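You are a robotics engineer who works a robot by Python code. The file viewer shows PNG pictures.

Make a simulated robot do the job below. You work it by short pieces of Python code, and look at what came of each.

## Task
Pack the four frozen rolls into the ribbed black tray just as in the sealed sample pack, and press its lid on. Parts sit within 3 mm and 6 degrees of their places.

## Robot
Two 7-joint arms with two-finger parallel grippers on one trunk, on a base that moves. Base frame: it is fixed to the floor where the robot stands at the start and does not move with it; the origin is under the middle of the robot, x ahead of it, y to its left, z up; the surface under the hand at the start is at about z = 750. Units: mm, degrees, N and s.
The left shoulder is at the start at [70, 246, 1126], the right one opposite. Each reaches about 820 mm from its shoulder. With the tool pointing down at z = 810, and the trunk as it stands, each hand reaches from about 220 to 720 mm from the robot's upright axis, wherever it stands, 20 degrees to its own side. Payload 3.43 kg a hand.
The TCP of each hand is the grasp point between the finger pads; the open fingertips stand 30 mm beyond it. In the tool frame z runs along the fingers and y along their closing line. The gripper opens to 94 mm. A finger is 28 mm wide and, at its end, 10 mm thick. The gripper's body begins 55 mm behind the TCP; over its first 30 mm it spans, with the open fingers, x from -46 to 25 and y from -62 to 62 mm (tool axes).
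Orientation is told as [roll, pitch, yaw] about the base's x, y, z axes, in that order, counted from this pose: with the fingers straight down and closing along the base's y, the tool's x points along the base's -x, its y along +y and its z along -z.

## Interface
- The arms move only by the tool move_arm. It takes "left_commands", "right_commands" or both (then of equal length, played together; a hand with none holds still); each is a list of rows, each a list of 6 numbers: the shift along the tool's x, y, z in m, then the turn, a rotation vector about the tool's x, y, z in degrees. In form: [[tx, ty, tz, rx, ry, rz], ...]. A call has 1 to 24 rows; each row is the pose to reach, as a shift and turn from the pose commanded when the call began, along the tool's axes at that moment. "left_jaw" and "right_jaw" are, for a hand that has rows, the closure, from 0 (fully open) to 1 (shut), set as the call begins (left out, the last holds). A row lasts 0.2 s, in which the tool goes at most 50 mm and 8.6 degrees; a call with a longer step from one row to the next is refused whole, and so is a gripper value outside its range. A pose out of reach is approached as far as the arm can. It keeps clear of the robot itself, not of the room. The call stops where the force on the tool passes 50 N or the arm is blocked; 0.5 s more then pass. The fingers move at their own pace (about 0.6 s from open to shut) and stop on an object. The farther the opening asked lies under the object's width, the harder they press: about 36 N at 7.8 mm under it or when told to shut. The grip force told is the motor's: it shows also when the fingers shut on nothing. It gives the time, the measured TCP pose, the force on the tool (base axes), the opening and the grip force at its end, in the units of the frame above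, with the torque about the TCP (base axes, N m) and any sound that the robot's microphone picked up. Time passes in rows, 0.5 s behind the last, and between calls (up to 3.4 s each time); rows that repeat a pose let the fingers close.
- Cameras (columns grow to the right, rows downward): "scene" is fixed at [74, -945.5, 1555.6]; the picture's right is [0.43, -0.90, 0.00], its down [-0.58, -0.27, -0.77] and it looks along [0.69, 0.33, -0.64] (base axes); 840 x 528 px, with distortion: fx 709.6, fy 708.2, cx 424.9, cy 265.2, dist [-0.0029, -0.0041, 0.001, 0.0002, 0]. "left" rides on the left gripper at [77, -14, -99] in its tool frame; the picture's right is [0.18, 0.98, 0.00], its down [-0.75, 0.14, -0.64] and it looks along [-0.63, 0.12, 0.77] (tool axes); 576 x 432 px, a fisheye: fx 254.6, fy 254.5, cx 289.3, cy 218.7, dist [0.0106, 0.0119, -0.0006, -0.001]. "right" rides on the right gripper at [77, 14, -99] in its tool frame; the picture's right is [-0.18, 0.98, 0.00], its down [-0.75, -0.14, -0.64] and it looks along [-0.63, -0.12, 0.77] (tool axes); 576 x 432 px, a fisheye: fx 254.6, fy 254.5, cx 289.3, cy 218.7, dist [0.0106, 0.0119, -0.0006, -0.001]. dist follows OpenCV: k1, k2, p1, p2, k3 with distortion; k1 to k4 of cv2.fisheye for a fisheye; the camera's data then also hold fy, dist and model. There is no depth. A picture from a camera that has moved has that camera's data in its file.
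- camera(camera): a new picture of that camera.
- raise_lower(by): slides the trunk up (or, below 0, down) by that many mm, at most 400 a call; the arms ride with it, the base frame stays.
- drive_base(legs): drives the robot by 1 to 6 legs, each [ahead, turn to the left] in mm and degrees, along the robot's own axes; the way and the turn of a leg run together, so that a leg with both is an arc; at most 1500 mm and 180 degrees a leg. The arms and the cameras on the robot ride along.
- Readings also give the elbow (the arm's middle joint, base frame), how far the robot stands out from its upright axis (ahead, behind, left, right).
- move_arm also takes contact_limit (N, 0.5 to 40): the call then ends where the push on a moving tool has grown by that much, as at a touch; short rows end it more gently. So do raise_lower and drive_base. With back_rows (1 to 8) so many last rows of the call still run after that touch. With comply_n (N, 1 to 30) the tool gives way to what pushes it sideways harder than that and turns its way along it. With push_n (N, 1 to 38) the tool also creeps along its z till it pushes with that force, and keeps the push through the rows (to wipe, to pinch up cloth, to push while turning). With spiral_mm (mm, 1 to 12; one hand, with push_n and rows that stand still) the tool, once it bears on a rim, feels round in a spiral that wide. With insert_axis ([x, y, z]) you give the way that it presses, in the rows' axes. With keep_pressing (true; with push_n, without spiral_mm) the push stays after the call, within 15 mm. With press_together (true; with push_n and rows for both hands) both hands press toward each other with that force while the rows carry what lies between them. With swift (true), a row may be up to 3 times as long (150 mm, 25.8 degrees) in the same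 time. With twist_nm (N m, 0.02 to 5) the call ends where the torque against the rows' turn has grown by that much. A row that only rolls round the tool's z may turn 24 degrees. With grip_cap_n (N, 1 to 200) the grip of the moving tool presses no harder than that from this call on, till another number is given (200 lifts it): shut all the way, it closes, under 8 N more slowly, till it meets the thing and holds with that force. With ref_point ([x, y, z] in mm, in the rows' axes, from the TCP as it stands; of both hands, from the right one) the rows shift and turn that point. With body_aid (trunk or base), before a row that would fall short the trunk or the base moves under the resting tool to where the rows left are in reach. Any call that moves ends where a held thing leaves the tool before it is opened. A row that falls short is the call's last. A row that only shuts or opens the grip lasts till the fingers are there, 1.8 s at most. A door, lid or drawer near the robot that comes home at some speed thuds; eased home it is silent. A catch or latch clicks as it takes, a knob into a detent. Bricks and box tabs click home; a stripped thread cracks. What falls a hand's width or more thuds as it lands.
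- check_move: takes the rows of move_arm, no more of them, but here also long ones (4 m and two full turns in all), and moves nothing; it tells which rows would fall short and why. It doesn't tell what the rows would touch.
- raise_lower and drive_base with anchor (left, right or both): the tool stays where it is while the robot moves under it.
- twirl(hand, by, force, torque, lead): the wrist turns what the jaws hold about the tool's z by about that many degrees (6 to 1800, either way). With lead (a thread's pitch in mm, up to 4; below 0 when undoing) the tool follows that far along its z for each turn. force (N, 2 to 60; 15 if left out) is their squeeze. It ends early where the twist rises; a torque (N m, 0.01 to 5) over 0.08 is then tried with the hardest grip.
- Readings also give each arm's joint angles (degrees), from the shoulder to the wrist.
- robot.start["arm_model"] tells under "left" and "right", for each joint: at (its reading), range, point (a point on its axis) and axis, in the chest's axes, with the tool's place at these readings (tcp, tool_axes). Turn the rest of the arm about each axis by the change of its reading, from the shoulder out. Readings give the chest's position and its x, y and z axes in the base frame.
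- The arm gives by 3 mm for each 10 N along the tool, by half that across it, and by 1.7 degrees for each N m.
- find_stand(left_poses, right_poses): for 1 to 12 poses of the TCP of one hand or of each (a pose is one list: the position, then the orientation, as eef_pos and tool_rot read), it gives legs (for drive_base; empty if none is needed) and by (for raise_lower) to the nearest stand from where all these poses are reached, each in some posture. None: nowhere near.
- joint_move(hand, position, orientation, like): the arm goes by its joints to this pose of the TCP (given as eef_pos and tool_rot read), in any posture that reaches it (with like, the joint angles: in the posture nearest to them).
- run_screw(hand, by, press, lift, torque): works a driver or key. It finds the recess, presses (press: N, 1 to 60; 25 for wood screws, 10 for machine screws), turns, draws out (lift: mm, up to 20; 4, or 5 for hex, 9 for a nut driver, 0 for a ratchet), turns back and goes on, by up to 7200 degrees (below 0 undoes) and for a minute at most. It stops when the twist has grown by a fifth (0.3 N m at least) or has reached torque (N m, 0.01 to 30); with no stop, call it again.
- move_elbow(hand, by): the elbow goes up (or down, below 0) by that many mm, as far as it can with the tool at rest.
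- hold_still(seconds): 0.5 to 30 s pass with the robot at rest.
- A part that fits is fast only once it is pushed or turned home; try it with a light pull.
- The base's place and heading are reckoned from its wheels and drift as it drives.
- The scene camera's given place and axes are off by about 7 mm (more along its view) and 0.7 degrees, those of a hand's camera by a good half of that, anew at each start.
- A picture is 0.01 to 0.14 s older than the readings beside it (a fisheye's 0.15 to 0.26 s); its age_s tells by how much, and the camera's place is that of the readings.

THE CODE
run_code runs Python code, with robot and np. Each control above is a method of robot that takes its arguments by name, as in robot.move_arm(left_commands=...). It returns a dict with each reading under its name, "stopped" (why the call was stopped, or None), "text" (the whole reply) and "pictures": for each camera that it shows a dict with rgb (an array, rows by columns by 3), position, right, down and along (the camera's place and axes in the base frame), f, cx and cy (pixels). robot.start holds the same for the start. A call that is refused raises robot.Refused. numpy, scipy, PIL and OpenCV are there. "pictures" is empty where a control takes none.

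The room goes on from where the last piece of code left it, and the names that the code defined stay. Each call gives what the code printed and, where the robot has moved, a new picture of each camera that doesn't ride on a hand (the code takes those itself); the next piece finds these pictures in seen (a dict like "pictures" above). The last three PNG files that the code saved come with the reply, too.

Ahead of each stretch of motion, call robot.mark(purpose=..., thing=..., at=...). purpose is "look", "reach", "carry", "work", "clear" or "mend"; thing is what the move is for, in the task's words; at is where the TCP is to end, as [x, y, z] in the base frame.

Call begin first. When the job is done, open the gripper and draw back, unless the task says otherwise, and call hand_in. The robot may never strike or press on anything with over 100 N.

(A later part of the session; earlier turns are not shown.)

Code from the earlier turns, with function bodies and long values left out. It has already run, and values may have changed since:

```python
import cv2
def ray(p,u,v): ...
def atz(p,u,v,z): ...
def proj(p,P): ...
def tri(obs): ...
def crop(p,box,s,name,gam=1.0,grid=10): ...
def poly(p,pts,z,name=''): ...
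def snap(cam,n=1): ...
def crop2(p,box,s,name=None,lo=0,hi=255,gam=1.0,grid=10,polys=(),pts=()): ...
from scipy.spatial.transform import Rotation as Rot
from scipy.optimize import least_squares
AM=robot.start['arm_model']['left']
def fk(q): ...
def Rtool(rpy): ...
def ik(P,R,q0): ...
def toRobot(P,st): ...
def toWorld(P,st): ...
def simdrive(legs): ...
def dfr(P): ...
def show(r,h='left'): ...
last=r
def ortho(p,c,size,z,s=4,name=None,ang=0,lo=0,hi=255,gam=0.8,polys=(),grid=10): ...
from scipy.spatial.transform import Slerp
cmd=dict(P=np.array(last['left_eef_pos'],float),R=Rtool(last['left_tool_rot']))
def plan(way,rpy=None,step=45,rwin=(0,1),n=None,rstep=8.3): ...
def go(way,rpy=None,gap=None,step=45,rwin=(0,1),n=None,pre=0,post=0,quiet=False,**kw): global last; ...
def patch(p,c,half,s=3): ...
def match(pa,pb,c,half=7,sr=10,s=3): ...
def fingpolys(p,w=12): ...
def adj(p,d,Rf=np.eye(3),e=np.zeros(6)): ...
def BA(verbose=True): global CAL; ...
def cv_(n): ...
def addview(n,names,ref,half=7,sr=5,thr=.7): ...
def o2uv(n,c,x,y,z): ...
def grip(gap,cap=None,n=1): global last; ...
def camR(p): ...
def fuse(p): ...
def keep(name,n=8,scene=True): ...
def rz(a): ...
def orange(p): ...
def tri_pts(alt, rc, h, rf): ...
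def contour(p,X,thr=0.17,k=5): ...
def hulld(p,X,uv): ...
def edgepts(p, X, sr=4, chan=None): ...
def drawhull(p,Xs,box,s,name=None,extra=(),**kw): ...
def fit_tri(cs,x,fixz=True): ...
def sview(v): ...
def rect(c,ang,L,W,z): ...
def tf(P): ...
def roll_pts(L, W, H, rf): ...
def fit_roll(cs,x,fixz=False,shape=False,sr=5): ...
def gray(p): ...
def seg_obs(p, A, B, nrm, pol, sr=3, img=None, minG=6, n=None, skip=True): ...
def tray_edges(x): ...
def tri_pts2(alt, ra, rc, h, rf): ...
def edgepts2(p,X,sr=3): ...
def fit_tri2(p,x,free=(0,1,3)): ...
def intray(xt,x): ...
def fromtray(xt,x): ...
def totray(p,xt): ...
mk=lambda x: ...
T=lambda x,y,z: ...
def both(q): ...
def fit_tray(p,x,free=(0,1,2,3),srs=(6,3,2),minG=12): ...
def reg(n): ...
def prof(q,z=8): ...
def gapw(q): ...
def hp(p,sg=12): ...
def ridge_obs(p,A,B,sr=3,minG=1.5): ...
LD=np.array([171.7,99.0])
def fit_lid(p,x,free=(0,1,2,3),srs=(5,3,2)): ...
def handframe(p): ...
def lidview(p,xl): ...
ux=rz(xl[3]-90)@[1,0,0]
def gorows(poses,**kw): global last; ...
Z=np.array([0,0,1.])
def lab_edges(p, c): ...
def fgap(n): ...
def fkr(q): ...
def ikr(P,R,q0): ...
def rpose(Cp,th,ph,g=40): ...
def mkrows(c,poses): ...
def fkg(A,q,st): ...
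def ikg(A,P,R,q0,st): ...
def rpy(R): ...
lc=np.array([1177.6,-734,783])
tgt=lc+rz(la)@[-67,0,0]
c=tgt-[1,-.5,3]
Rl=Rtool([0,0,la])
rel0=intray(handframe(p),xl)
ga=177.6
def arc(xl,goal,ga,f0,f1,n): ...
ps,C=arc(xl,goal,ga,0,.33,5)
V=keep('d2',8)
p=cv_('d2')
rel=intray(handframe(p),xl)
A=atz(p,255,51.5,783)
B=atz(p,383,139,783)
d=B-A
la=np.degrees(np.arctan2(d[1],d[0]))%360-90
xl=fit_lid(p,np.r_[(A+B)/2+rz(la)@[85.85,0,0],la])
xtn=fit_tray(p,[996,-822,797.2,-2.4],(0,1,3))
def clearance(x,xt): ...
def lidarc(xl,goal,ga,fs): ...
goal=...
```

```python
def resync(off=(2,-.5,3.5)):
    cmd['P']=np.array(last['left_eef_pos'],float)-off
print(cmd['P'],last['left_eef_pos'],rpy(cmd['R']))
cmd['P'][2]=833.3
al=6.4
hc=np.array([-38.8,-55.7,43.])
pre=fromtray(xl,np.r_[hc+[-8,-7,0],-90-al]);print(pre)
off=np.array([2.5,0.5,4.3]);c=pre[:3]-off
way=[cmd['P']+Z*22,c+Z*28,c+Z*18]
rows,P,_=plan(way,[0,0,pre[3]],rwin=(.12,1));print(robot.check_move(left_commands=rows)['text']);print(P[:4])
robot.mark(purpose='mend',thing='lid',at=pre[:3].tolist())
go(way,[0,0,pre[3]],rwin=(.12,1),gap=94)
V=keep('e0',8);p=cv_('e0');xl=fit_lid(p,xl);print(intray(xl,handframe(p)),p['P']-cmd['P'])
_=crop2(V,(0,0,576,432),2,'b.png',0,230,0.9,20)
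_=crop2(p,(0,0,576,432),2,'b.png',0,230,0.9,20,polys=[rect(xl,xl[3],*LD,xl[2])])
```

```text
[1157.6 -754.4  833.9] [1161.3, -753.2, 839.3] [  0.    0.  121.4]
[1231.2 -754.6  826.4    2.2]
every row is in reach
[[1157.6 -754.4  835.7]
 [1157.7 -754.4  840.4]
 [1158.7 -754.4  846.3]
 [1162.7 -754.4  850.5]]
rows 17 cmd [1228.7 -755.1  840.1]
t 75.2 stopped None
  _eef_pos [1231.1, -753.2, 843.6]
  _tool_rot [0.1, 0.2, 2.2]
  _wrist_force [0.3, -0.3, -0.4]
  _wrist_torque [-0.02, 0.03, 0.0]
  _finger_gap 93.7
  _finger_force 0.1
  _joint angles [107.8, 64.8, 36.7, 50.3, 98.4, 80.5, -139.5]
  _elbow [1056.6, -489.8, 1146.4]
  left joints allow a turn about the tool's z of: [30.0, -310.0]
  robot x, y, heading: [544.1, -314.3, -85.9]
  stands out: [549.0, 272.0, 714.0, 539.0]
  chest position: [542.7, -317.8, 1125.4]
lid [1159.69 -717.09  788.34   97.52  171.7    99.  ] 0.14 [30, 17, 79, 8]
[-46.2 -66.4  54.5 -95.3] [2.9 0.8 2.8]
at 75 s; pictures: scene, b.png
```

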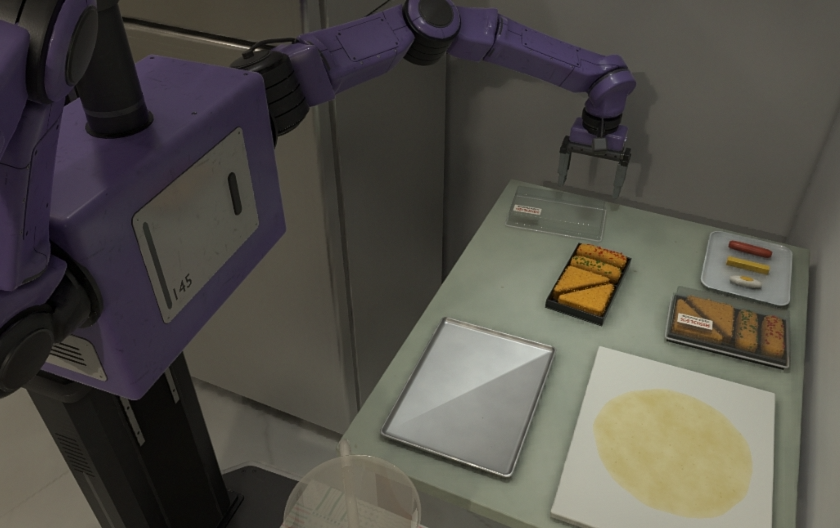

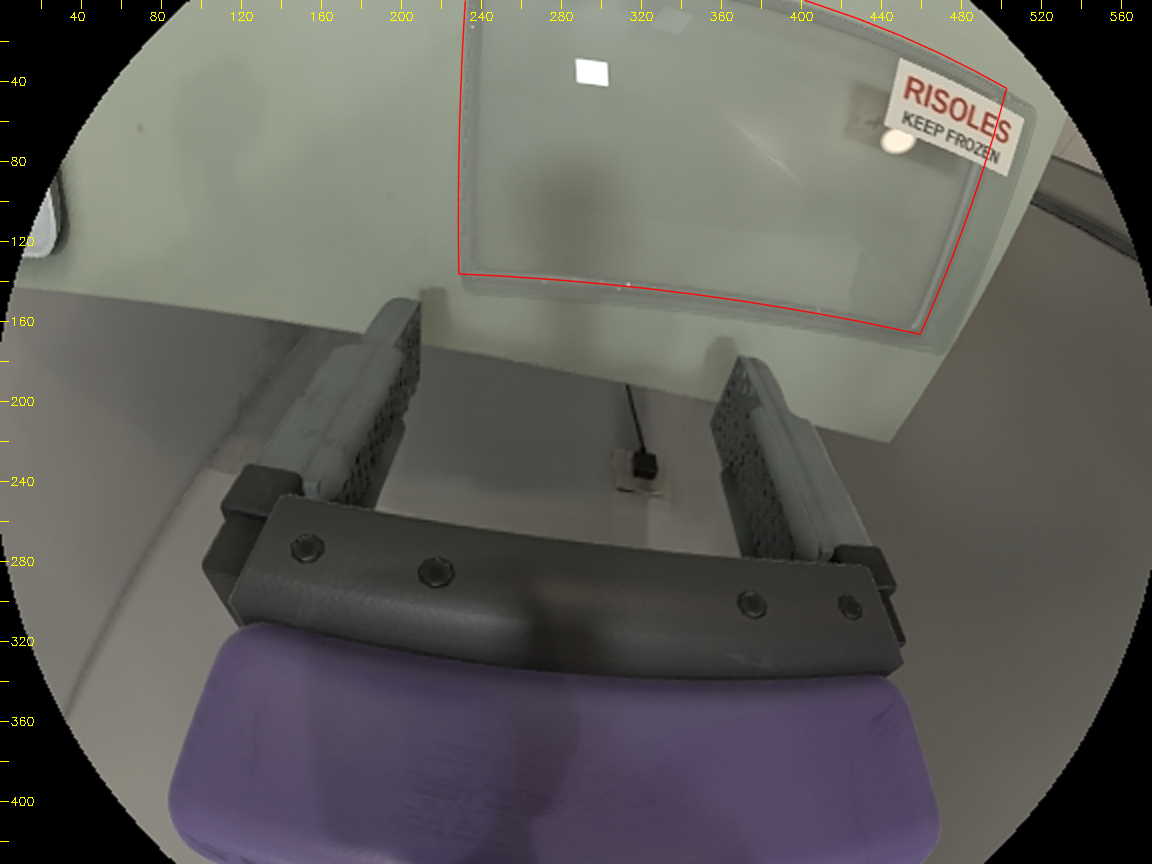

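```python
xl=fit_lid(p,[1162.2,-717.6,782.7,98.6],(0,1,3),srs=(3,2));print(intray(xl,handframe(p)))
goal=np.array([990,-703,783.]);off=np.array([2.7,0.5,3.5])
def hp_(x,d=(0,0,0)):
    h=fromtray(x,np.r_[hc+d,-90-al]);return (h[:3]-off,Rtool([0,0,h[3]]))
ps=[hp_(xl,(-8,-7,10)),hp_(xl,(-8,-7,0)),hp_(xl,(-4,-1,0))]+[hp_(x) for x in lidarc(xl,goal,177.6,[.015,.06,.13,.2,.27,.34,.41,.45])]
robot.mark(purpose='carry',thing='lid',at=(goal+rz(177.6)@hc).tolist())
gorows(ps)
V=keep('e1',8);p=cv_('e1');xe=lidarc(xl,goal,177.6,[.45])[0];xl=fit_lid(p,xe,(0,1,3));print(xe,intray(xl,handframe(p)),p['P']-cmd['P'])
_=crop2(p,(0,0,576,432),2,'b.png',0,230,0.9,20,polys=[rect(xl,xl[3],*LD,xl[2])])
```

```text
lid [1162.15 -718.04  782.7    97.45  171.7    99.  ] 0.12 [26, 18, 79, 5]
[-44.9 -64.1  60.1 -95.3]
centre in lid frame [ -81.7  106.5 -782.7]
t 77.9 stopped None
  _eef_pos [1155.6, -672.2, 826.9]
  _tool_rot [0.1, 0.0, 37.0]
  _wrist_force [0.6, -0.1, -0.5]
  _wrist_torque [-0.01, 0.02, -0.01]
  _finger_gap 93.7
  _finger_force 0.0
  _joint angles [132.5, 97.1, 34.7, 90.5, 57.6, 91.8, -88.1]
  _elbow [1081.3, -349.9, 1095.6]
  left joints allow a turn about the tool's z of: [80.0, -280.0]
  the left forearm leant on something, up to 18 N
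  robot x, y, heading: [544.2, -314.5, -85.9]
  stands out: [477.0, 272.0, 645.0, 540.0]
  chest position: [542.3, -321.5, 1125.3]
centre in lid frame [ -81.7  106.5 -782.7]
lid [1087.71 -680.82  782.7   131.09  171.7    99.  ] 0.9 [18, 11, 18, 26]
[1088.1 -680.3  782.7  133.5] [-38.8 -56.9  44.2 -94.1] [ 3.5 -2.1  4.7]
at 78 s; pictures: scene, b.png
```

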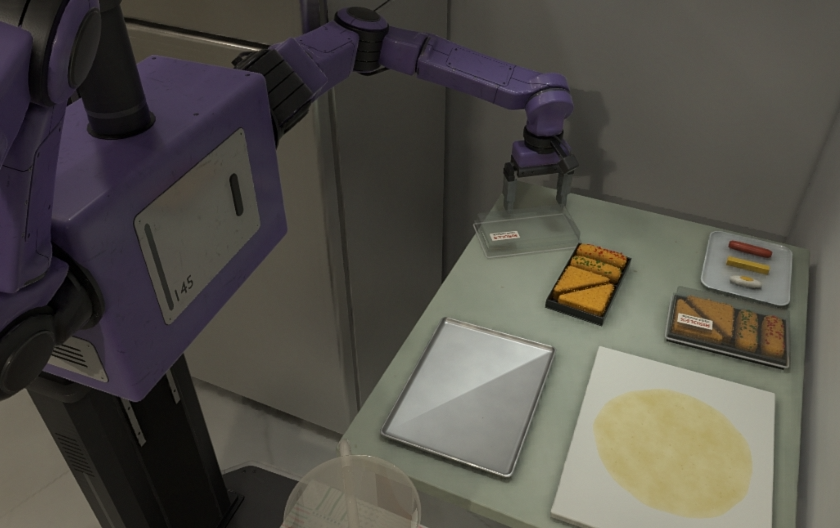

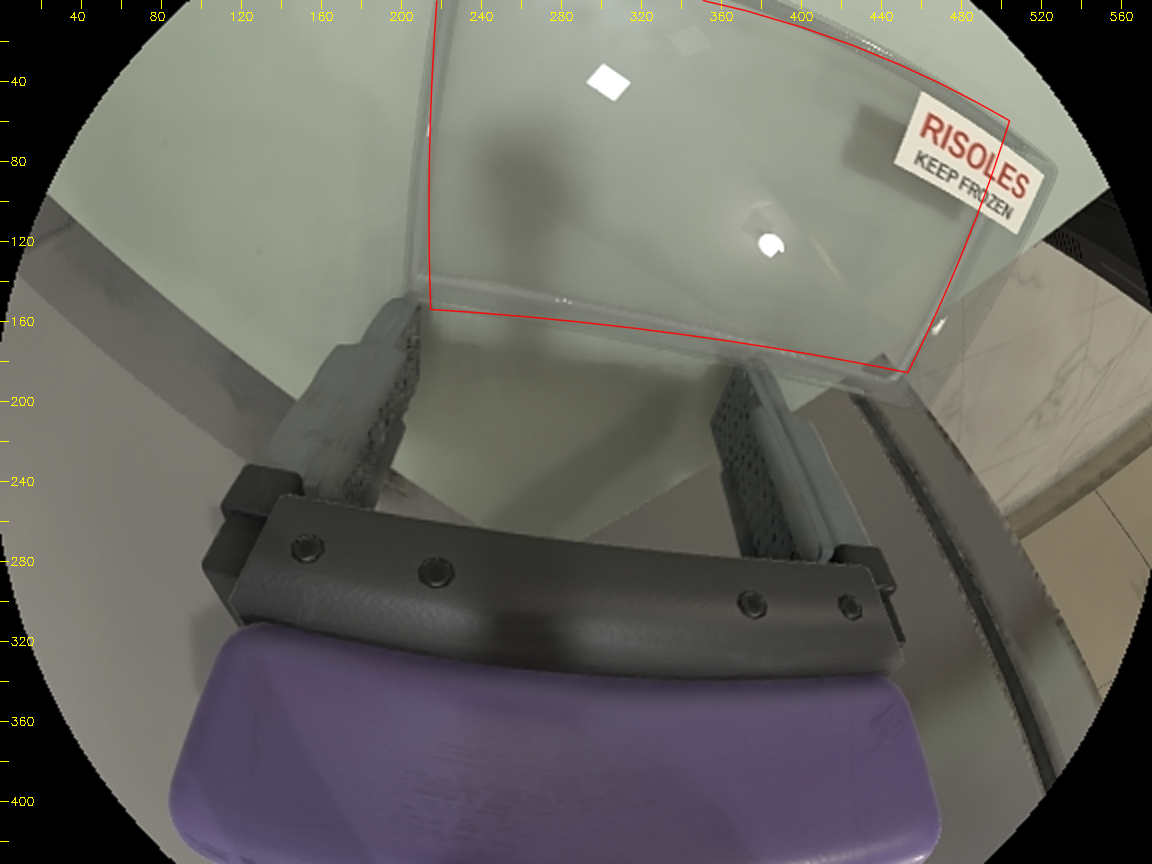

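```python
def swivel(A,P,R,q0,st,zs):
    lo,hi=np.array(A['range']).T;q=np.array(q0,float);out=[]
    for z in zs:
        def f(x):
            p_,r,J=fkg(A,x,st);return np.r_[p_-P,200*Rot.from_matrix(r@R.T).as_rotvec(),.2*(J[3][2]-z),.002*(x-q)]
        s=least_squares(f,np.clip(q,lo+1e-3,hi-1e-3),bounds=(lo,hi));q=s.x;out.append(q);print('   ',z,q,round(np.linalg.norm(s.fun[:6]),1),fkg(A,q,st)[2][3])
    return out
st=[542.5,-317.7,1125.4,-85.9];q0=last['left_joint angles']
print('now up');qu=swivel(AM,p['P'],p['R'],q0,st,[1096,1130,1160,1190,1220,1250])
print('now down');qd=swivel(AM,p['P'],p['R'],q0,st,[1060,1020,980,940])
for P,yw in (([1090,-648,826],60),([1032,-650,826],81)):
    print(P);q,e=ikg(AM,np.array(P,float),Rtool([0,0,yw]),qu[-2],st);print('  ',q,fkg(AM,q,st)[2][3]);swivel(AM,np.array(P,float),Rtool([0,0,yw]),q,st,[1230,1260,1290])
```

```text
now up
    1096 [134.5  96.4  32.4  89.8  58.1  91.7 -87.9] 0.0 [1082.6 -355.  1096. ]
    1130 [ 38.7  93.7 121.2  89.8  69.2  83.  -84.5] 0.0 [1084.4 -365.  1129.9]
    1160 [  9.1  97.  147.   90.3  75.2  78.1 -83. ] 1.3 [1083.6 -370.7 1148.2]
    1190 [  7.7  98.5 147.   91.1  77.4  75.8 -82.2] 3.9 [1082.9 -370.2 1155.5]
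    1220 [  6.2 100.3 147.   91.9  79.8  73.3 -81.5] 6.7 [1082.  -370.1 1163.5]
    1250 [  4.5 102.2 147.   92.8  82.6  70.5 -80.8] 9.6 [1080.6 -370.6 1172.4]
now down
    1060 [154.7 103.7  19.5  89.8  46.3 100.9 -93. ] 0.0 [1076.3 -349.7 1060. ]
    1020 [ 164.3  112.4   18.4   89.8   32.1  111.5 -100.4] 0.0 [1064.  -350.1 1020. ]
    980 [ 170.   120.2   20.5   90.1   18.5  120.8 -108.6] 0.8 [1048.5 -355.2  986. ]
    940 [ 170.   122.7   22.5   91.2   15.   122.7 -110.6] 4.1 [1042.7 -353.5  976.1]
[1090, -648, 826]
   [  6.9 107.2 142.3 106.8  81.5  66.5 -45.1] [1075.8 -364.8 1195.7]
    1230 [ -2.  112.1 147.  107.2  88.8  59.9 -44.4] 1.7 [1069.1 -378.4 1218.3]
    1260 [ -4.1 114.6 147.  107.9  92.4  56.4 -44.3] 4.7 [1064.9 -382.8 1229.3]
    1290 [ -6.6 117.7 147.  108.6  97.1  52.1 -44.6] 7.9 [1059.3 -389.4 1242.2]
[1032, -650, 826]
   [  6.8 105.7 145.  115.7  74.2  68.6 -12.9] [1077.2 -366.3 1189.7]
    1230 [  2.6 109.  147.  116.4  78.2  64.  -11.9] 3.1 [1073.3 -371.1 1205.3]
    1260 [  1.4 110.9 147.  116.9  80.4  61.1 -11.4] 5.9 [1070.5 -372.8 1214.3]
    1290 [  0.  113.1 147.  117.5  83.   58.  -11. ] 8.9 [1067.2 -375.2 1224. ]
at 78 s; pictures: none, as the robot has not moved
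```

```python
def jac(A,q,st):
    p0,r0,_=fkg(A,q,st);J=np.zeros((6,7))
    for i in range(7):
        d=q.copy();d[i]+=.01;p1,r1,_=fkg(A,d,st);J[:,i]=np.r_[p1-p0,200*Rot.from_matrix(r1@r0.T).as_rotvec()]/.01
    return p0,r0,J
def follow(A,q,poses,st,n=8,pr=True):
    q=np.array(q,float);lo,hi=np.array(A['range']).T
    for P,R in poses:
        for k in range(n+1):
            p0,r0,J=jac(A,q,st);e=np.r_[np.array(P)-p0,200*Rot.from_matrix(R@r0.T).as_rotvec()]/max(n-k,1)
            dq=np.linalg.pinv(J)@e;bad=(q+dq<lo)|(q+dq>hi)
            if bad.any(): J[:,bad]=0;dq=np.linalg.pinv(J)@e
            q=np.clip(q+dq,lo,hi)
        if pr: print('  ',np.array(P,float),q,fkg(A,q,st)[2][3],round(np.linalg.norm(fkg(A,q,st)[0]-P),1))
    return q
xs0=np.array([1162.15,-718.04,782.7,97.45])
H=lambda f:[(hp_(x)[0]+off,hp_(x)[1]) for x in lidarc(xs0,goal,177.6,f)]
print('replay');follow(AM,[107.8,64.8,36.7,50.3,98.4,80.5,-139.5],H([0,.2,.34,.45]),st)
print('back');qb=follow(AM,q0,H([.3,.1]),st)
Pb,Rb=H([.1])[0];qs=swivel(AM,Pb,Rb,qb,st,[1170,1190,1210,1225,1240])
for k in (2,3):
    print('forward');qe=follow(AM,qs[k],H([.3,.45,.7,1])+[([1100,-708,850],Rtool([0,0,30])),([1090,-708,826],Rtool([0,0,-2.4]))],st)
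    print(' turned');follow(AM,qe,[([1090,-708,826],Rtool([0,0,-2.4])),([1093,-826,865],Rtool([0,0,-2.4]))],[546,-335,1126,-71])
```

```text
replay
centre in lid frame [ -81.7  106.5 -782.7]
   [1222.4 -749.3  825.7] [ 107.4   66.6   36.6   54.    97.9   77.1 -137.2] [1060.8 -483.4 1141.9] 0.0
   [1198.8 -708.9  825.7] [ 122.5   79.3   31.2   72.2   82.2   78.9 -112.5] [1079.5 -421.2 1140.9] 0.0
   [1176.1 -685.2  825.7] [130.4  89.6  31.5  82.9  67.7  85.6 -97.9] [1084.2 -378.8 1117.4] 0.0
   [1155.2 -670.1  825.7] [131.7  96.8  35.   90.4  58.1  91.4 -87.7] [1082.4 -352.2 1095.5] 0.0
back
centre in lid frame [ -81.7  106.5 -782.7]
   [1183.  -691.5  825.7] [ 130.1   86.5   29.4   79.9   72.2   83.1 -101.8] [1083.7 -390.6 1126.3] 0.0
   [1212.  -728.3  825.7] [ 116.2   72.3   31.6   63.7   92.1   76.3 -124.5] [1071.2 -453.8 1148. ] 0.0
centre in lid frame [ -81.7  106.5 -782.7]
    1170 [ 123.6   66.2   14.9   63.7  106.1   70.1 -125.6] 0.0 [1063. -470. 1170.]
    1190 [ 125.9   58.7    1.7   63.7  122.6   64.2 -129. ] 0.0 [1049.7 -491.6 1190. ]
    1210 [ 123.    44.9  -16.6   63.7  154.8   58.  -141. ] 0.0 [1016.3 -536.7 1210. ]
    1225 [ 121.6   41.1  -21.4   64.1  164.    57.3 -145.3] 0.8 [1005.3 -549.4 1212.3]
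    1240 [ 121.9   41.   -21.6   64.5  164.    56.9 -145.1] 1.6 [1005.1 -549.  1213.5]
forward
centre in lid frame [ -81.7  106.5 -782.7]
   [1183.  -691.5  825.7] [ 133.    41.4  -25.9   80.   159.9   47.9 -123.3] [1006.5 -525.5 1248.1] 0.0
   [1155.2 -670.1  825.7] [ 137.8   37.9  -30.3   90.4  163.9   41.3 -110.2] [ 994.5 -522.1 1270.6] 0.0
   [1101.  -648.5  825.7] [143.6  33.4 -31.8 104.8 163.9  32.2 -82.9] [ 976.8 -515.8 1298. ] 0.0
   [1031.1 -649.   825.7] [144.9  26.7 -27.4 116.  163.9  24.7 -47.3] [ 947.4 -526.  1316.7] 0.0
   [1100. -708.  850.] [144.7  40.  -20.4  95.6 140.5  44.9 -94.8] [ 997.5 -502.6 1284.9] 0.0
   [1090. -708.  826.] [ 142.7   45.   -15.9   96.   130.7   43.8 -119. ] [1013.7 -497.6 1266.3] 0.0
 turned
   [1090. -708.  826.] [ 126.2   31.5    5.6   86.8  131.9   48.8 -119.5] [1013.7 -478.3 1248.7] 0.0
   [1093. -826.  865.] [ 110.2   20.3   15.7   51.9  135.1   71.7 -132.2] [ 976.9 -543.2 1193.9] 0.0
forward
centre in lid frame [ -81.7  106.5 -782.7]
   [1183.  -691.5  825.7] [ 131.9   39.8  -27.2   80.   164.    47.7 -125.7] [1001.3 -532.  1248.6] 0.0
   [1155.2 -670.1  825.7] [ 137.8   37.9  -30.3   90.4  164.    41.3 -110.2] [ 994.4 -522.2 1270.6] 0.0
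   [1101.  -648.5  825.7] [143.6  33.4 -31.8 104.8 164.   32.2 -82.9] [ 976.7 -515.9 1298. ] 0.0
   [1031.1 -649.   825.7] [144.9  26.7 -27.4 116.  164.   24.7 -47.4] [ 947.3 -526.1 1316.7] 0.0
   [1100. -708.  850.] [144.7  40.  -20.4  95.6 140.6  44.9 -94.8] [ 997.4 -502.6 1285. ] 0.0
   [1090. -708.  826.] [ 142.7   45.   -15.9   96.   130.8   43.8 -119.1] [1013.6 -497.7 1266.3] 0.0
 turned
   [1090. -708.  826.] [ 126.2   31.5    5.6   86.8  131.9   48.8 -119.5] [1013.7 -478.3 1248.7] 0.0
   [1093. -826.  865.] [ 110.2   20.3   15.6   51.9  135.2   71.7 -132.3] [ 976.9 -543.3 1193.9] 0.0
at 78 s; pictures: none, as the robot has not moved
```

```python
robot.mark(purpose='mend',thing='left elbow, away from the fridge',at=[1212,-728,826])
gorows([hp_(x) for x in lidarc(xs0,goal,177.6,[.40,.31,.22,.14,.1])])
last=robot.move_elbow(hand='left',by=42);show(last)
V=keep('e2',8);p=cv_('e2')
def lid_by_label(p,x,z=782.7):
    x=np.array(x[:4],float);x[2]=z
    LB=np.array([[26.8,20.2,27.5],[26.8,40,27.5],[76.2,40,27.5],[76.2,20.2,27.5]])
    f=p['f32'];m=((f[...,0]>f[...,1]*.985)&(f[...,2]>.7*f[...,0])&(f.mean(-1)>1.2*cv2.medianBlur(f.mean(-1).astype(np.uint8),91))).astype(np.uint8)
    m=cv2.morphologyEx(m,cv2.MORPH_CLOSE,np.ones((5,5)));cs,_=cv2.findContours(m,cv2.RETR_EXTERNAL,cv2.CHAIN_APPROX_NONE)
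    e=proj(p,LB.mean(0)@rz(x[3]).T+x[:3])[0];c=min([c for c in cs if cv2.contourArea(c)>150],key=lambda c:np.linalg.norm(c[:,0].mean(0)-e))[:,0]
    W=np.array([atz(p,*u,z+27.5)[:2] for u in c],np.float32);(cx,cy),(w,h),a=cv2.minAreaRect(W)
    a=a if w>h else a+90;a=x[3]+(a-x[3]+90)%180-90
    x=np.r_[np.array([cx,cy,z+27.5])-rz(a)@LB.mean(0),a];print('label',round(w,1),round(h,1),x);return x
xl=lid_by_label(cv_('e1'),xl);xl=fit_lid(cv_('e1'),xl,(0,1,3),srs=(3,2));print(intray(xl,handframe(cv_('e1'))),clearance(xl,xtn))
follow(AM,last['left_joint angles'],H([.3,.45,.7,1]),st)
_=crop2(p,(0,0,576,432),2,'b.png',0,230,0.9,20,polys=[rect(xl,xl[3],*LD,xl[2])])
```

```text
centre in lid frame [ -81.7  106.5 -782.7]
t 79.6 stopped None
  _eef_pos [1212.1, -724.7, 827.7]
  _tool_rot [-0.2, -0.1, 9.0]
  _wrist_force [0.4, 0.5, 0.7]
  _wrist_torque [0.01, -0.02, -0.04]
  _finger_gap 93.7
  _finger_force 0.1
  _joint angles [117.6, 73.0, 30.9, 64.8, 91.3, 76.4, -124.1]
  _elbow [1074.7, -448.1, 1151.0]
  left joints allow a turn about the tool's z of: [40.0, -290.0]
  the left forearm leant on something, up to 16 N
  robot x, y, heading: [544.1, -314.3, -85.9]
  stands out: [518.0, 272.0, 698.0, 539.0]
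  chest position: [543.2, -316.5, 1126.0]
t 80.8 stopped None
  _eef_pos [1212.2, -726.3, 826.9]
  _tool_rot [-0.2, -0.1, 9.1]
  _wrist_force [0.4, -0.8, 0.5]
  _wrist_torque [0.01, -0.01, 0.02]
  _finger_gap 93.7
  _finger_force 0.0
  _joint angles [127.2, 60.9, 3.7, 64.8, 117.9, 65.1, -127.4]
  _elbow [1056.1, -482.9, 1187.2]
  robot x, y, heading: [544.1, -314.3, -85.9]
  stands out: [519.0, 272.0, 697.0, 539.0]
  chest position: [543.2, -317.4, 1126.5]
label 19.9 50.0 [1085.2 -682.3  782.7  125.8]
lid [1086.13 -682.59  782.7   125.48  171.7    99.  ] 0.15 [15, 35, 79, 41]
[-32.5 -62.7  44.2 -88.4] 8.699660122356821
centre in lid frame [ -81.7  106.5 -782.7]
   [1183.  -691.5  825.7] [ 144.2   62.1  -11.3   80.   114.4   59.  -103.2] [1058.6 -450.8 1213.9] 0.0
   [1155.2 -670.1  825.7] [153.2  59.3 -21.1  90.4 115.2  53.1 -85.5] [1053.4 -438.8 1236.7] 0.0
   [1101.  -648.5  825.7] [157.7  51.7 -27.7 104.8 118.2  43.1 -55.6] [1035.  -441.1 1271.3] 0.0
   [1031.1 -649.   825.7] [153.3  41.2 -24.1 116.  123.5  32.9 -19.7] [1001.4 -473.7 1300.5] 0.0
at 81 s; pictures: scene, b.png
```

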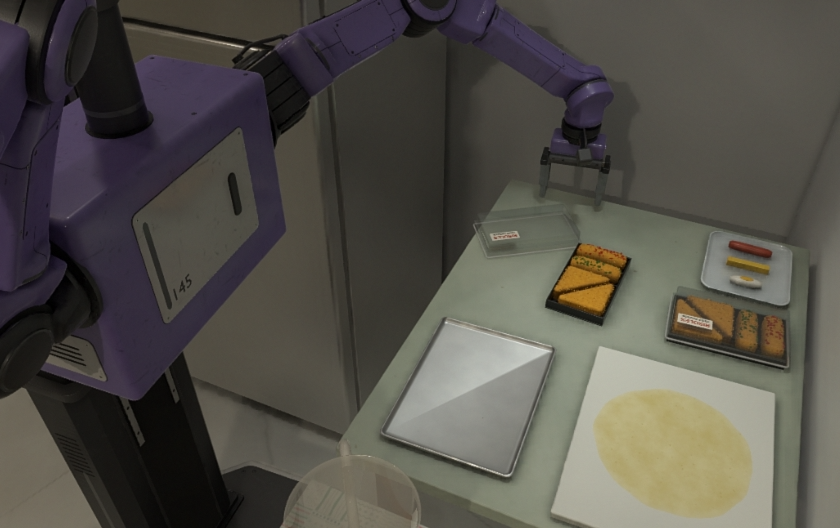

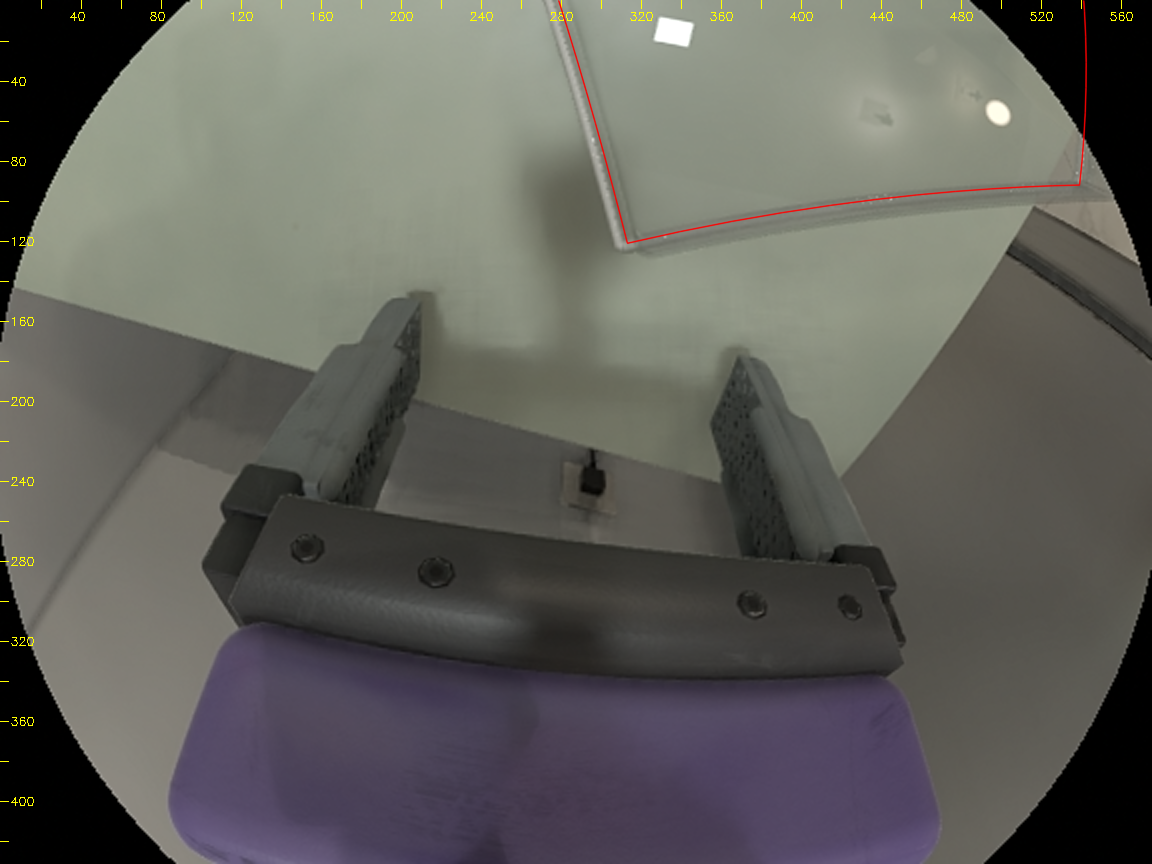

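```python
xl=fit_lid(p,xl,(0,1,3));
def about(x,ic,da):
    C=fromtray(x,[ic[0],ic[1],0,0])[:3];return np.r_[C+rz(da)@(x[:3]-C),x[3]+da]
def hand1(x,E1,a,z=43.5):
    # finger 1's inner pad edge at E1 (lid frame), closing axis turned by -a from the lid's long axis
    c=np.r_[E1,z]+rz(-a)@[47,-13.5,0];h=fromtray(x,np.r_[c,-90-a]);return h[:3],Rtool([0,0,h[3]])
x2=about(xl,(0,260),13.5);print(x2,clearance(x2,xtn))
x3=about(x2,(-112,0),177.6-x2[3]);print(x3,clearance(x3,xtn))
P1=[hand1(xl,(-108,-70),20),hand1(xl,(-104,-46),16),hand1(xl,(-93,-36),14)]+[hand1(about(xl,(0,260),a),(-84,-36),14) for a in (.6,3.5,7,10.5,12.5,13.5)]
P2=[hand1(x2,(-90,-56),7),hand1(x2,(-55,-58),2),hand1(x2,(-22,-54),0)]+[hand1(about(x2,(-112,0),a),(-20,-47.5),0) for a in np.linspace(0,38.6,6)]
print(p['P'],rpy(p['R']));q=follow(AM,last['left_joint angles'],P1,st);print();q=follow(AM,q,P2,st)
```

```text
lid [1088.13 -683.86  782.7   125.36  171.7    99.  ] 0.12 [0, 31, 79, 1]
[1047.1 -638.5  782.7  138.9] 44.52012299192226
[1019.6 -707.5  782.7  177.6] 17.963757746121978
[1212.5 -726.   827. ] [-0.2 -0.1  9.1]
   [1208.3 -682.5  826.2] [ 143.7   64.9  -10.5   75.3  113.3   61.8 -117.8] [1063.9 -444.  1203.2] 0.0
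   [1183.  -693.2  826.2] [ 144.    62.6  -10.4   79.7  113.5   59.6 -108.8] [1059.3 -450.3 1212.1] 0.0
   [1166.8 -690.2  826.2] [ 147.    61.4  -13.2   84.1  113.1   57.5 -103.3] [1057.2 -447.5 1220.7] 0.0
   [1160.  -679.9  826.2] [ 151.    61.   -17.2   87.6  112.7   55.8 -101. ] [1056.7 -440.2 1227.4] 0.0
   [1151.8 -665.7  826.2] [155.6  59.9 -22.5  92.  113.1  53.3 -96.4] [1054.9 -432.1 1237. ] 0.0
   [1141.  -649.2  826.2] [160.   58.1 -28.   97.  113.9  50.  -90.9] [1051.2 -424.5 1249. ] 0.0
   [1129.2 -633.4  826.2] [163.2  55.9 -32.5 101.9 114.8  46.6 -85.5] [1046.4 -418.8 1260.8] 0.0
   [1122.  -624.7  826.2] [164.7  54.6 -34.7 104.6 115.3  44.6 -82.3] [1043.2 -416.3 1267.3] 0.0
   [1118.3 -620.4  826.2] [165.3  53.9 -35.7 106.  115.6  43.6 -80.8] [1041.6 -415.2 1270.6] 0.0

   [1130.5 -611.5  826.2] [166.3  53.9 -38.1 104.9 117.6  43.3 -77.2] [1041.9 -411.6 1271. ] 0.0
   [1101.7 -589.   826.2] [168.4  49.4 -42.3 113.5 118.6  37.  -67.5] [1029.8 -409.3 1290.5] 0.0
   [1072.7 -571.2  826.2] [168.8  45.4 -44.2 120.9 118.4  31.3 -60. ] [1017.6 -411.5 1306.3] 0.0
   [1066.9 -574.8  826.2] [167.9  44.9 -42.9 121.5 118.2  30.9 -58.5] [1016.1 -415.4 1307.2] 0.0
   [1049.1 -584.7  826.2] [164.1  42.5 -38.9 123.2 119.9  28.8 -47.2] [1007.9 -431.7 1312.2] 0.0
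   [1032.7 -597.   826.2] [160.4  40.  -34.6 124.  122.2  27.1 -36.7] [ 998.9 -449.1 1315.7] 0.0
   [1018.1 -611.3  826.2] [156.8  37.6 -30.3 124.  125.2  26.  -27.2] [ 989.4 -466.4 1317.7] 0.0
   [1005.6 -627.4  826.2] [153.4  35.3 -26.2 123.2 128.6  25.6 -18.7] [ 979.9 -482.9 1318.1] 0.0
   [ 995.3 -645.1  826.2] [150.3  33.1 -22.4 121.6 132.2  25.8 -11.1] [ 970.8 -498.3 1317.1] 0.0
at 81 s; pictures: none, as the robot has not moved
```

```python
off=np.array([2.7,1.0,4.3])
def densify(c,poses,step=40,rstep=8.3):
    out=[];P0,R0_=c['P'],c['R']
    for P,R in poses:
        P=np.array(P,float);rv=Rot.from_matrix(R0_.T@R).as_rotvec(degrees=True);n=max(1,int(np.ceil(max(np.linalg.norm(P-P0)/step,np.linalg.norm(rv)/rstep))))
        out+=[(P0+(P-P0)*k/n,R0_@Rot.from_rotvec(rv*k/n,degrees=True).as_matrix()) for k in range(1,n+1)];P0,R0_=P,R
    return out
robot.mark(purpose='carry',thing='lid',at=P1[-1][0].tolist())
gorows(densify(cmd,[(P-off,R) for P,R in P1[1:]]))
V=keep('e3',8);p=cv_('e3');xl=lid_by_label(p,x2);xl=fit_lid(p,xl,(0,1,3),srs=(3,2));print(intray(xl,handframe(p)),clearance(xl,xtn),p['P']-cmd['P'])
_=crop2(p,(0,0,576,432),2,'b.png',0,230,0.9,20,polys=[rect(xl,xl[3],*LD,xl[2])])
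```

```text
t 83.1 stopped None
  _eef_pos [1118.3, -620.0, 826.7]
  _tool_rot [-0.1, -0.1, 34.9]
  _wrist_force [0.1, 0.6, -1.2]
  _wrist_torque [-0.02, 0.03, -0.01]
  _finger_gap 93.7
  _finger_force 0.1
  _joint angles [159.9, 49.3, -34.8, 106.1, 125.3, 39.2, -84.7]
  _elbow [1029.2, -436.1, 1283.6]
  left joints allow a turn about the tool's z of: [90.0, -280.0]
  robot x, y, heading: [544.1, -314.3, -85.9]
  stands out: [421.0, 272.0, 609.0, 539.0]
  chest position: [543.3, -317.2, 1126.6]
label 92.8 114.4 [1024.7 -580.3  782.7  157.5]
lid [1023.73 -579.16  782.7   158.4   171.7    99.  ] 0.33 [10, 1, 3, 3]
[-103.1    4.1   43.8 -123.6] 120.4387450963923 [2.4 0.4 4.6]
at 83 s; pictures: scene, b.png
```

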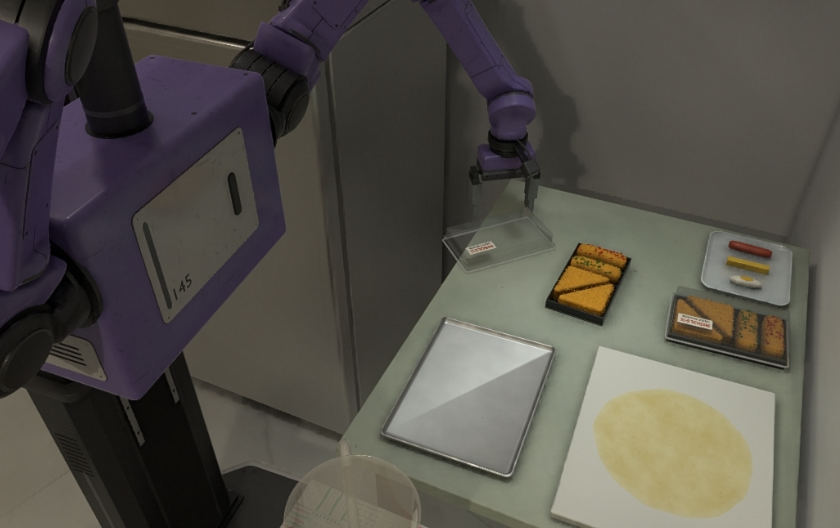

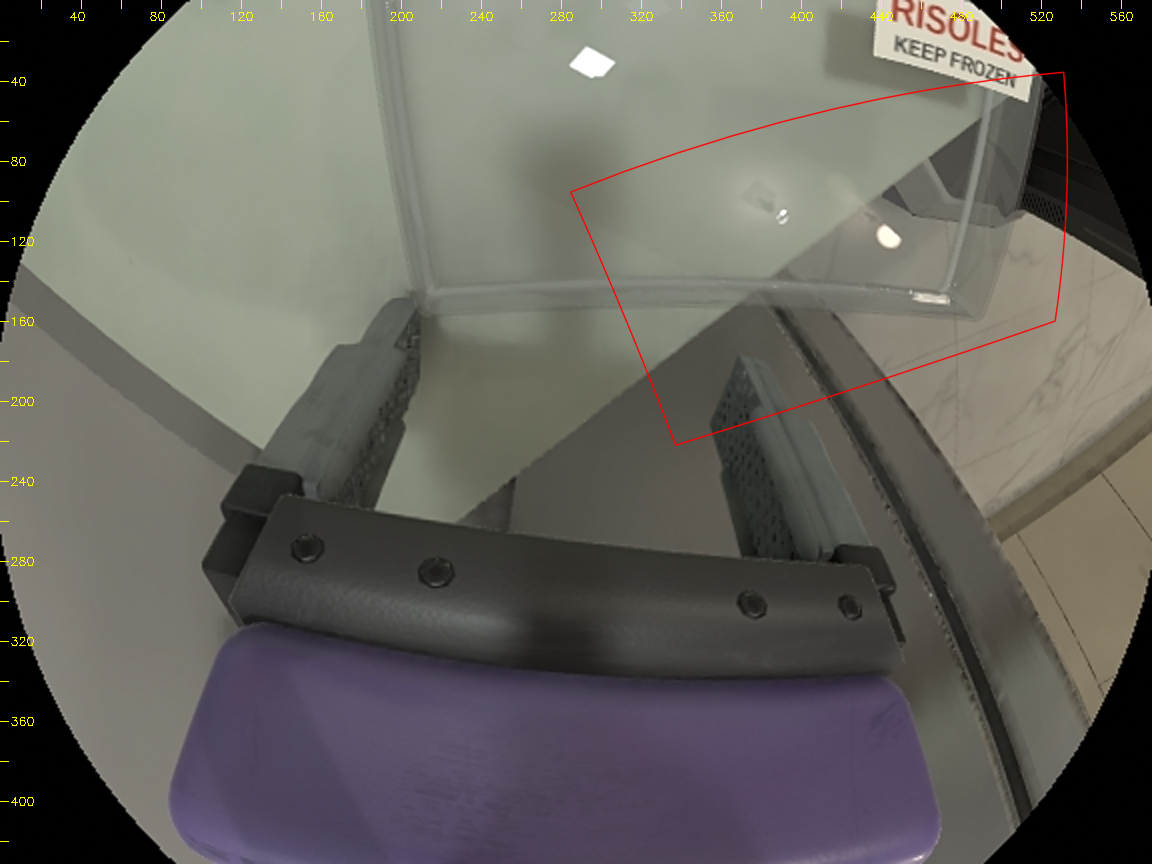

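```python
def lid_by_side(p,a,b):
    A=atz(p,*a,782.7);B=atz(p,*b,782.7);d=B-A;la=np.degrees(np.arctan2(d[1],d[0]))%360;print(np.linalg.norm(d))
    return fit_lid(p,np.r_[(A+B)/2+rz(la)@[0,49.5,0],la],(0,1,3),srs=(3,2))
xl=lid_by_side(p,(214,146.5),(470,145.5));print(intray(xl,handframe(p)))
for R_ in (95,112,135):
    x3=about(xl,(-R_,0),177.6-xl[3]);print(x3,clearance(x3,xtn))
da=170-xl[3]
P2=[hand1(xl,(-89,-57),9),hand1(xl,(-55,-60),3),hand1(xl,(-24,-55),0)]+[hand1(about(xl,(-112,0),a),(-20,-47.5),0) for a in np.array([.04,.22,.45,.68,.88,1])*da]
q=follow(AM,last['left_joint angles'],P2,st)
robot.mark(purpose='carry',thing='lid',at=P2[-1][0].tolist())
gorows(densify(cmd,[(P-off,R) for P,R in P2]))
x3=about(xl,(-112,0),da)
V=keep('e4',8);p=cv_('e4');xl=fit_lid(p,x3,(0,1,3),srs=(8,4,2));print(x3,intray(xl,handframe(p)),clearance(xl,xtn),p['P']-cmd['P'])
_=crop2(p,(0,0,576,432),2,'b.png',0,230,0.9,20,polys=[rect(xl,xl[3],*LD,xl[2])])
```

```text
171.94080940981647
lid [1040.29 -644.5   782.7   137.83  171.7    99.  ] 0.16 [0, 39, 79, 39]
[ -41.8  -69.6   43.8 -103. ]
[1015.8 -704.3  782.7  177.6] 21.02286501582407
[1011.4 -715.   782.7  177.6] 10.147921982076255
[1005.5 -729.5  782.7  177.6] -4.565243656374686
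   [1125.6 -616.9  826.2] [160.4  49.7 -36.1 105.1 126.6  39.5 -83.1] [1030.7 -433.9 1281.2] 0.0
   [1097.8 -594.1  826.2] [162.4  45.3 -39.9 113.5 128.6  33.  -73.6] [1017.7 -433.1 1299.7] 0.0
   [1069.2 -578.3  826.2] [162.5  41.2 -41.3 120.7 129.7  27.3 -66.3] [1004.4 -437.7 1314.1] 0.0
   [1058.1 -582.6  826.2] [161.1  39.8 -39.5 122.  130.4  26.1 -62.9] [ 999.3 -445.2 1316.8] 0.0
   [1044.6 -589.9  826.2] [158.5  37.5 -36.8 123.2 133.   24.4 -55.6] [ 990.8 -458.  1320.2] 0.0
   [1028.6 -601.1  826.2] [155.5  34.7 -33.2 124.  136.7  22.8 -47. ] [ 979.5 -474.4 1323.2] 0.0
   [1014.1 -614.3  826.2] [152.6  31.9 -29.7 124.1 140.8  21.8 -39. ] [ 968.  -490.2 1324.7] 0.0
   [1003.  -627.2  826.2] [150.2  29.6 -26.7 123.6 144.4  21.6 -32.7] [ 958.2 -503.1 1324.9] 0.0
   [ 997.  -635.5  826.2] [148.9  28.3 -25.  123.  146.6  21.7 -29.1] [ 952.4 -510.4 1324.6] 0.0
t 85.4 stopped None
  _eef_pos [996.2, -634.5, 827.1]
  _tool_rot [0.0, -0.4, 79.9]
  _wrist_force [-0.2, 1.0, 0.5]
  _wrist_torque [0.0, -0.02, -0.01]
  _finger_gap 93.7
  _finger_force 0.2
  _joint angles [149.7, 29.6, -24.4, 123.1, 141.6, 22.9, -25.5]
  _elbow [956.3, -503.0, 1324.0]
  left joints allow a turn about the tool's z of: [170.0, -210.0]
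  robot x, y, heading: [544.1, -314.2, -85.9]
  stands out: [454.0, 272.0, 492.0, 539.0]
  chest position: [543.6, -317.1, 1126.7]
lid [1015.63 -703.86  782.7   168.12  171.7    99.  ] 0.16 [8, 35, 72, 11]
[1013.  -700.2  782.7  170. ] [ 32.4 -62.8  43.9 -88.2] 9.080901091874328 [2.5 0.8 4.7]
at 85 s; pictures: scene, b.png
```

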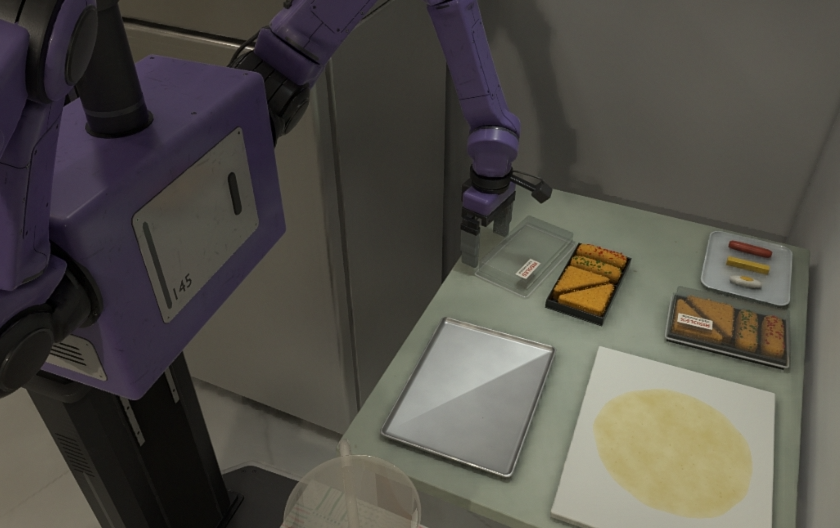

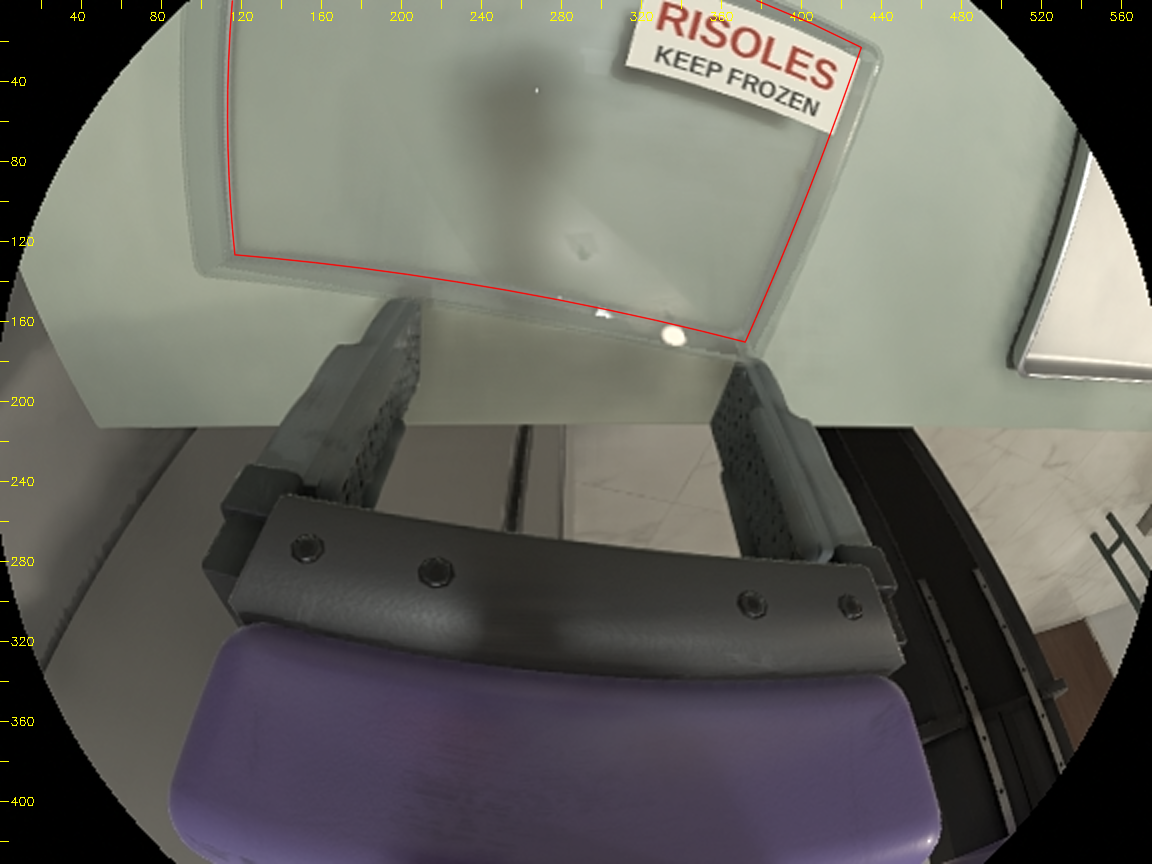

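```python
h=fromtray(xl,[-108,0,68,-180]);print(h)
c=h[:3]-off
way=[cmd['P']+[0,3,32],c+[0,0,6],c]
rows,P,R1_=plan(way,[0,0,h[3]],rwin=(.2,1))
print(P[:5])
q=follow(AM,last['left_joint angles'],[(P[i]+off,cmd['R']@Rot.from_rotvec(rows[i][3:],degrees=True).as_matrix()) for i in range(1,len(P),3)]+[(h[:3],R1_)],st)
for s_ in ([544,-323,1126,-81],[545,-329,1126,-76],[546,-335,1126,-71]): q=follow(AM,q,[(h[:3],R1_)],s_)
q=follow(AM,q,[([1111,-724,826],R1_),([1111,-724,865],R1_),([1093,-826,865],Rtool([0,0,-2.4])),([1093,-826,833],Rtool([0,0,-2.4]))],s_)
robot.mark(purpose='reach',thing='lid',at=h[:3].tolist())
go(way,[0,0,h[3]],rwin=(.2,1),gap=60)
```

```text
[1121.3 -726.1  850.7  -11.9]
[[ 994.3 -635.9  827.6]
 [ 995.4 -635.7  838.9]
 [1004.1 -641.4  847.8]
 [1015.4 -649.6  850.9]
 [1026.9 -658.1  852.3]]
   [ 998.1 -634.7  843.2] [153.6  29.2 -25.9 124.1 141.4  25.4 -27.1] [ 955.3 -492.1 1334.1] 0.0
   [1029.6 -657.1  856.6] [156.1  35.4 -25.2 116.6 133.7  35.1 -47. ] [ 979.3 -474.2 1323.6] 0.0
   [1064.  -682.9  857.4] [154.7  43.  -21.6 106.8 125.9  44.  -73.8] [1006.6 -467.1 1298.1] 0.0
   [1098.3 -708.8  856.5] [ 150.4   49.6  -15.6   96.   120.5   52.2 -102.8] [1026.7 -467.9 1269.2] 0.0
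   [1121.3 -726.1  850.7] [ 144.8   53.9   -9.    87.9  116.7   57.4 -130.6] [1038.2 -472.6 1244.6] 0.0
   [1121.3 -726.1  850.7] [ 144.8   53.9   -9.    87.9  116.7   57.4 -130.6] [1038.2 -472.6 1244.6] 0.0
   [1121.3 -726.1  850.7] [ 136.1   49.3    0.6   85.2  118.1   58.  -130.7] [1038.9 -469.9 1241.5] 0.0
   [1121.3 -726.1  850.7] [ 129.1   43.7    8.    81.9  119.8   59.  -131.5] [1036.5 -467.3 1237.1] 0.0
   [1121.3 -726.1  850.7] [ 123.6   37.7   14.    78.   121.4   60.4 -132.7] [1032.4 -464.2 1231. ] 0.0
   [1111. -724.  826.] [ 120.8   37.2   14.5   79.1  121.5   56.6 -129.8] [1032.5 -470.5 1221.6] 0.0
   [1111. -724.  865.] [ 127.    37.4   13.    81.3  120.8   60.9 -131.1] [1029.8 -458.4 1243.7] 0.0
   [1093. -826.  865.] [ 109.2   23.2   21.7   51.9  127.5   73.2 -130.2] [ 986.2 -537.2 1188.8] 0.0
   [1093. -826.  833.] [ 104.6   22.7   22.6   49.4  128.3   70.7 -129.8] [ 985.3 -542.9 1167.8] 0.0
rows 14 cmd [1118.6 -727.1  846.4]
t 88.7 stopped None
  _eef_pos [1120.1, -724.5, 850.3]
  _tool_rot [-0.1, 0.2, -12.0]
  _wrist_force [-1.1, -0.4, -0.2]
  _wrist_torque [0.02, 0.03, -0.02]
  _finger_gap 59.7
  _finger_force 0.0
  _joint angles [144.9, 53.7, -9.4, 88.2, 117.3, 56.8, -130.8]
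  _elbow [1035.7, -471.1, 1244.0]
  left joints allow a turn about the tool's z of: [40.0, -320.0]
  robot x, y, heading: [544.1, -314.3, -85.9]
  stands out: [503.0, 272.0, 605.0, 539.0]
  chest position: [543.2, -317.3, 1126.0]
at 89 s; pictures: scene
```

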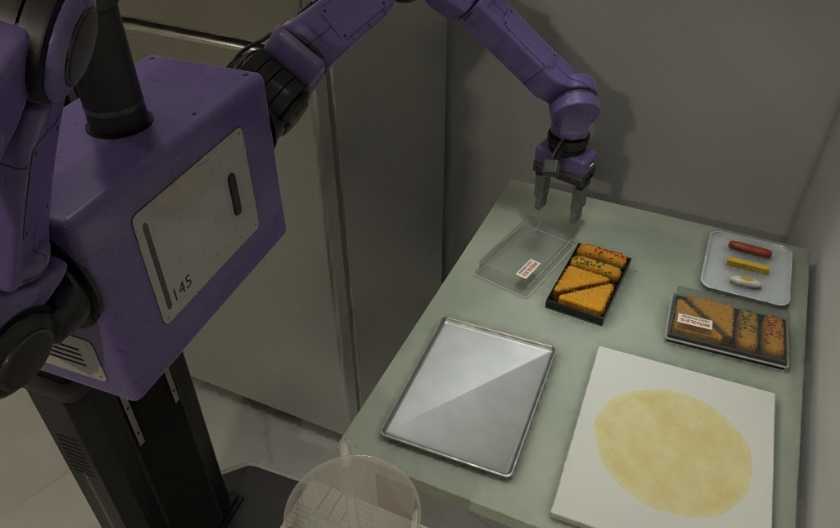

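```python
robot.mark(purpose='reach',thing='lid',at=[1120,-724.5,850])
last=robot.drive_base(legs=[[15,14.5]],anchor='left');show(last);show(last,'right')
V=keep('f0',8);p=cv_('f0');xl=fit_lid(p,xl,(0,1,3),srs=(8,4,2));xtn=fit_tray(p,xtn,(0,1,3));print(intray(xl,handframe(p)))
_=crop2(p,(0,0,576,432),2,'b.png',0,230,0.9,20,polys=[rect(xl,xl[3],*LD,xl[2])])
RR=snap('right',6);_=crop2(RR,(0,0,576,432),2,'c.png',0,230,0.9,20)
```

```text
t 91.8 stopped None
  _eef_pos [1123.3, -721.7, 849.4]
  _tool_rot [0.1, 0.2, -11.6]
  _wrist_force [0.2, -0.1, 0.3]
  _wrist_torque [-0.02, -0.01, -0.01]
  _finger_gap 59.7
  _finger_force 0.0
  _joint angles [123.5, 38.1, 14.1, 77.9, 121.0, 60.8, -132.7]
  _elbow [1032.7, -460.7, 1229.9]
  robot x, y, heading: [547.8, -331.2, -70.7]
  stands out: [611.0, 272.0, 492.0, 539.0]
  chest position: [546.7, -332.6, 1124.8]
t 91.8 stopped None
  _eef_pos [167.6, -696.3, 1062.1]
  _tool_rot [-0.1, 0.0, -71.1]
  _wrist_force [0.7, -0.4, 0.2]
  _wrist_torque [-0.01, 0.01, 0.01]
  _finger_gap 94.0
  _finger_force 0.0
  _joint angles [162.7, -19.3, -68.7, 133.6, 46.4, -71.4, -61.9]
  _elbow [429.9, -545.9, 1392.8]
  robot x, y, heading: [547.8, -331.2, -70.7]
  stands out: [611.0, 272.0, 492.0, 539.0]
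  chest position: [546.7, -332.6, 1124.8]
lid [1019.39 -704.67  782.7   168.21  171.7    99.  ] 0.13 [28, 43, 46, 0]
tray [ 997.31 -821.31  797.2    -2.57  165.7    93.     18.  ] 0.13 [33, 0, 12, 46]
[-105.1   -4.5   66.4  180.2]
at 92 s; pictures: scene, b.png, c.png
```

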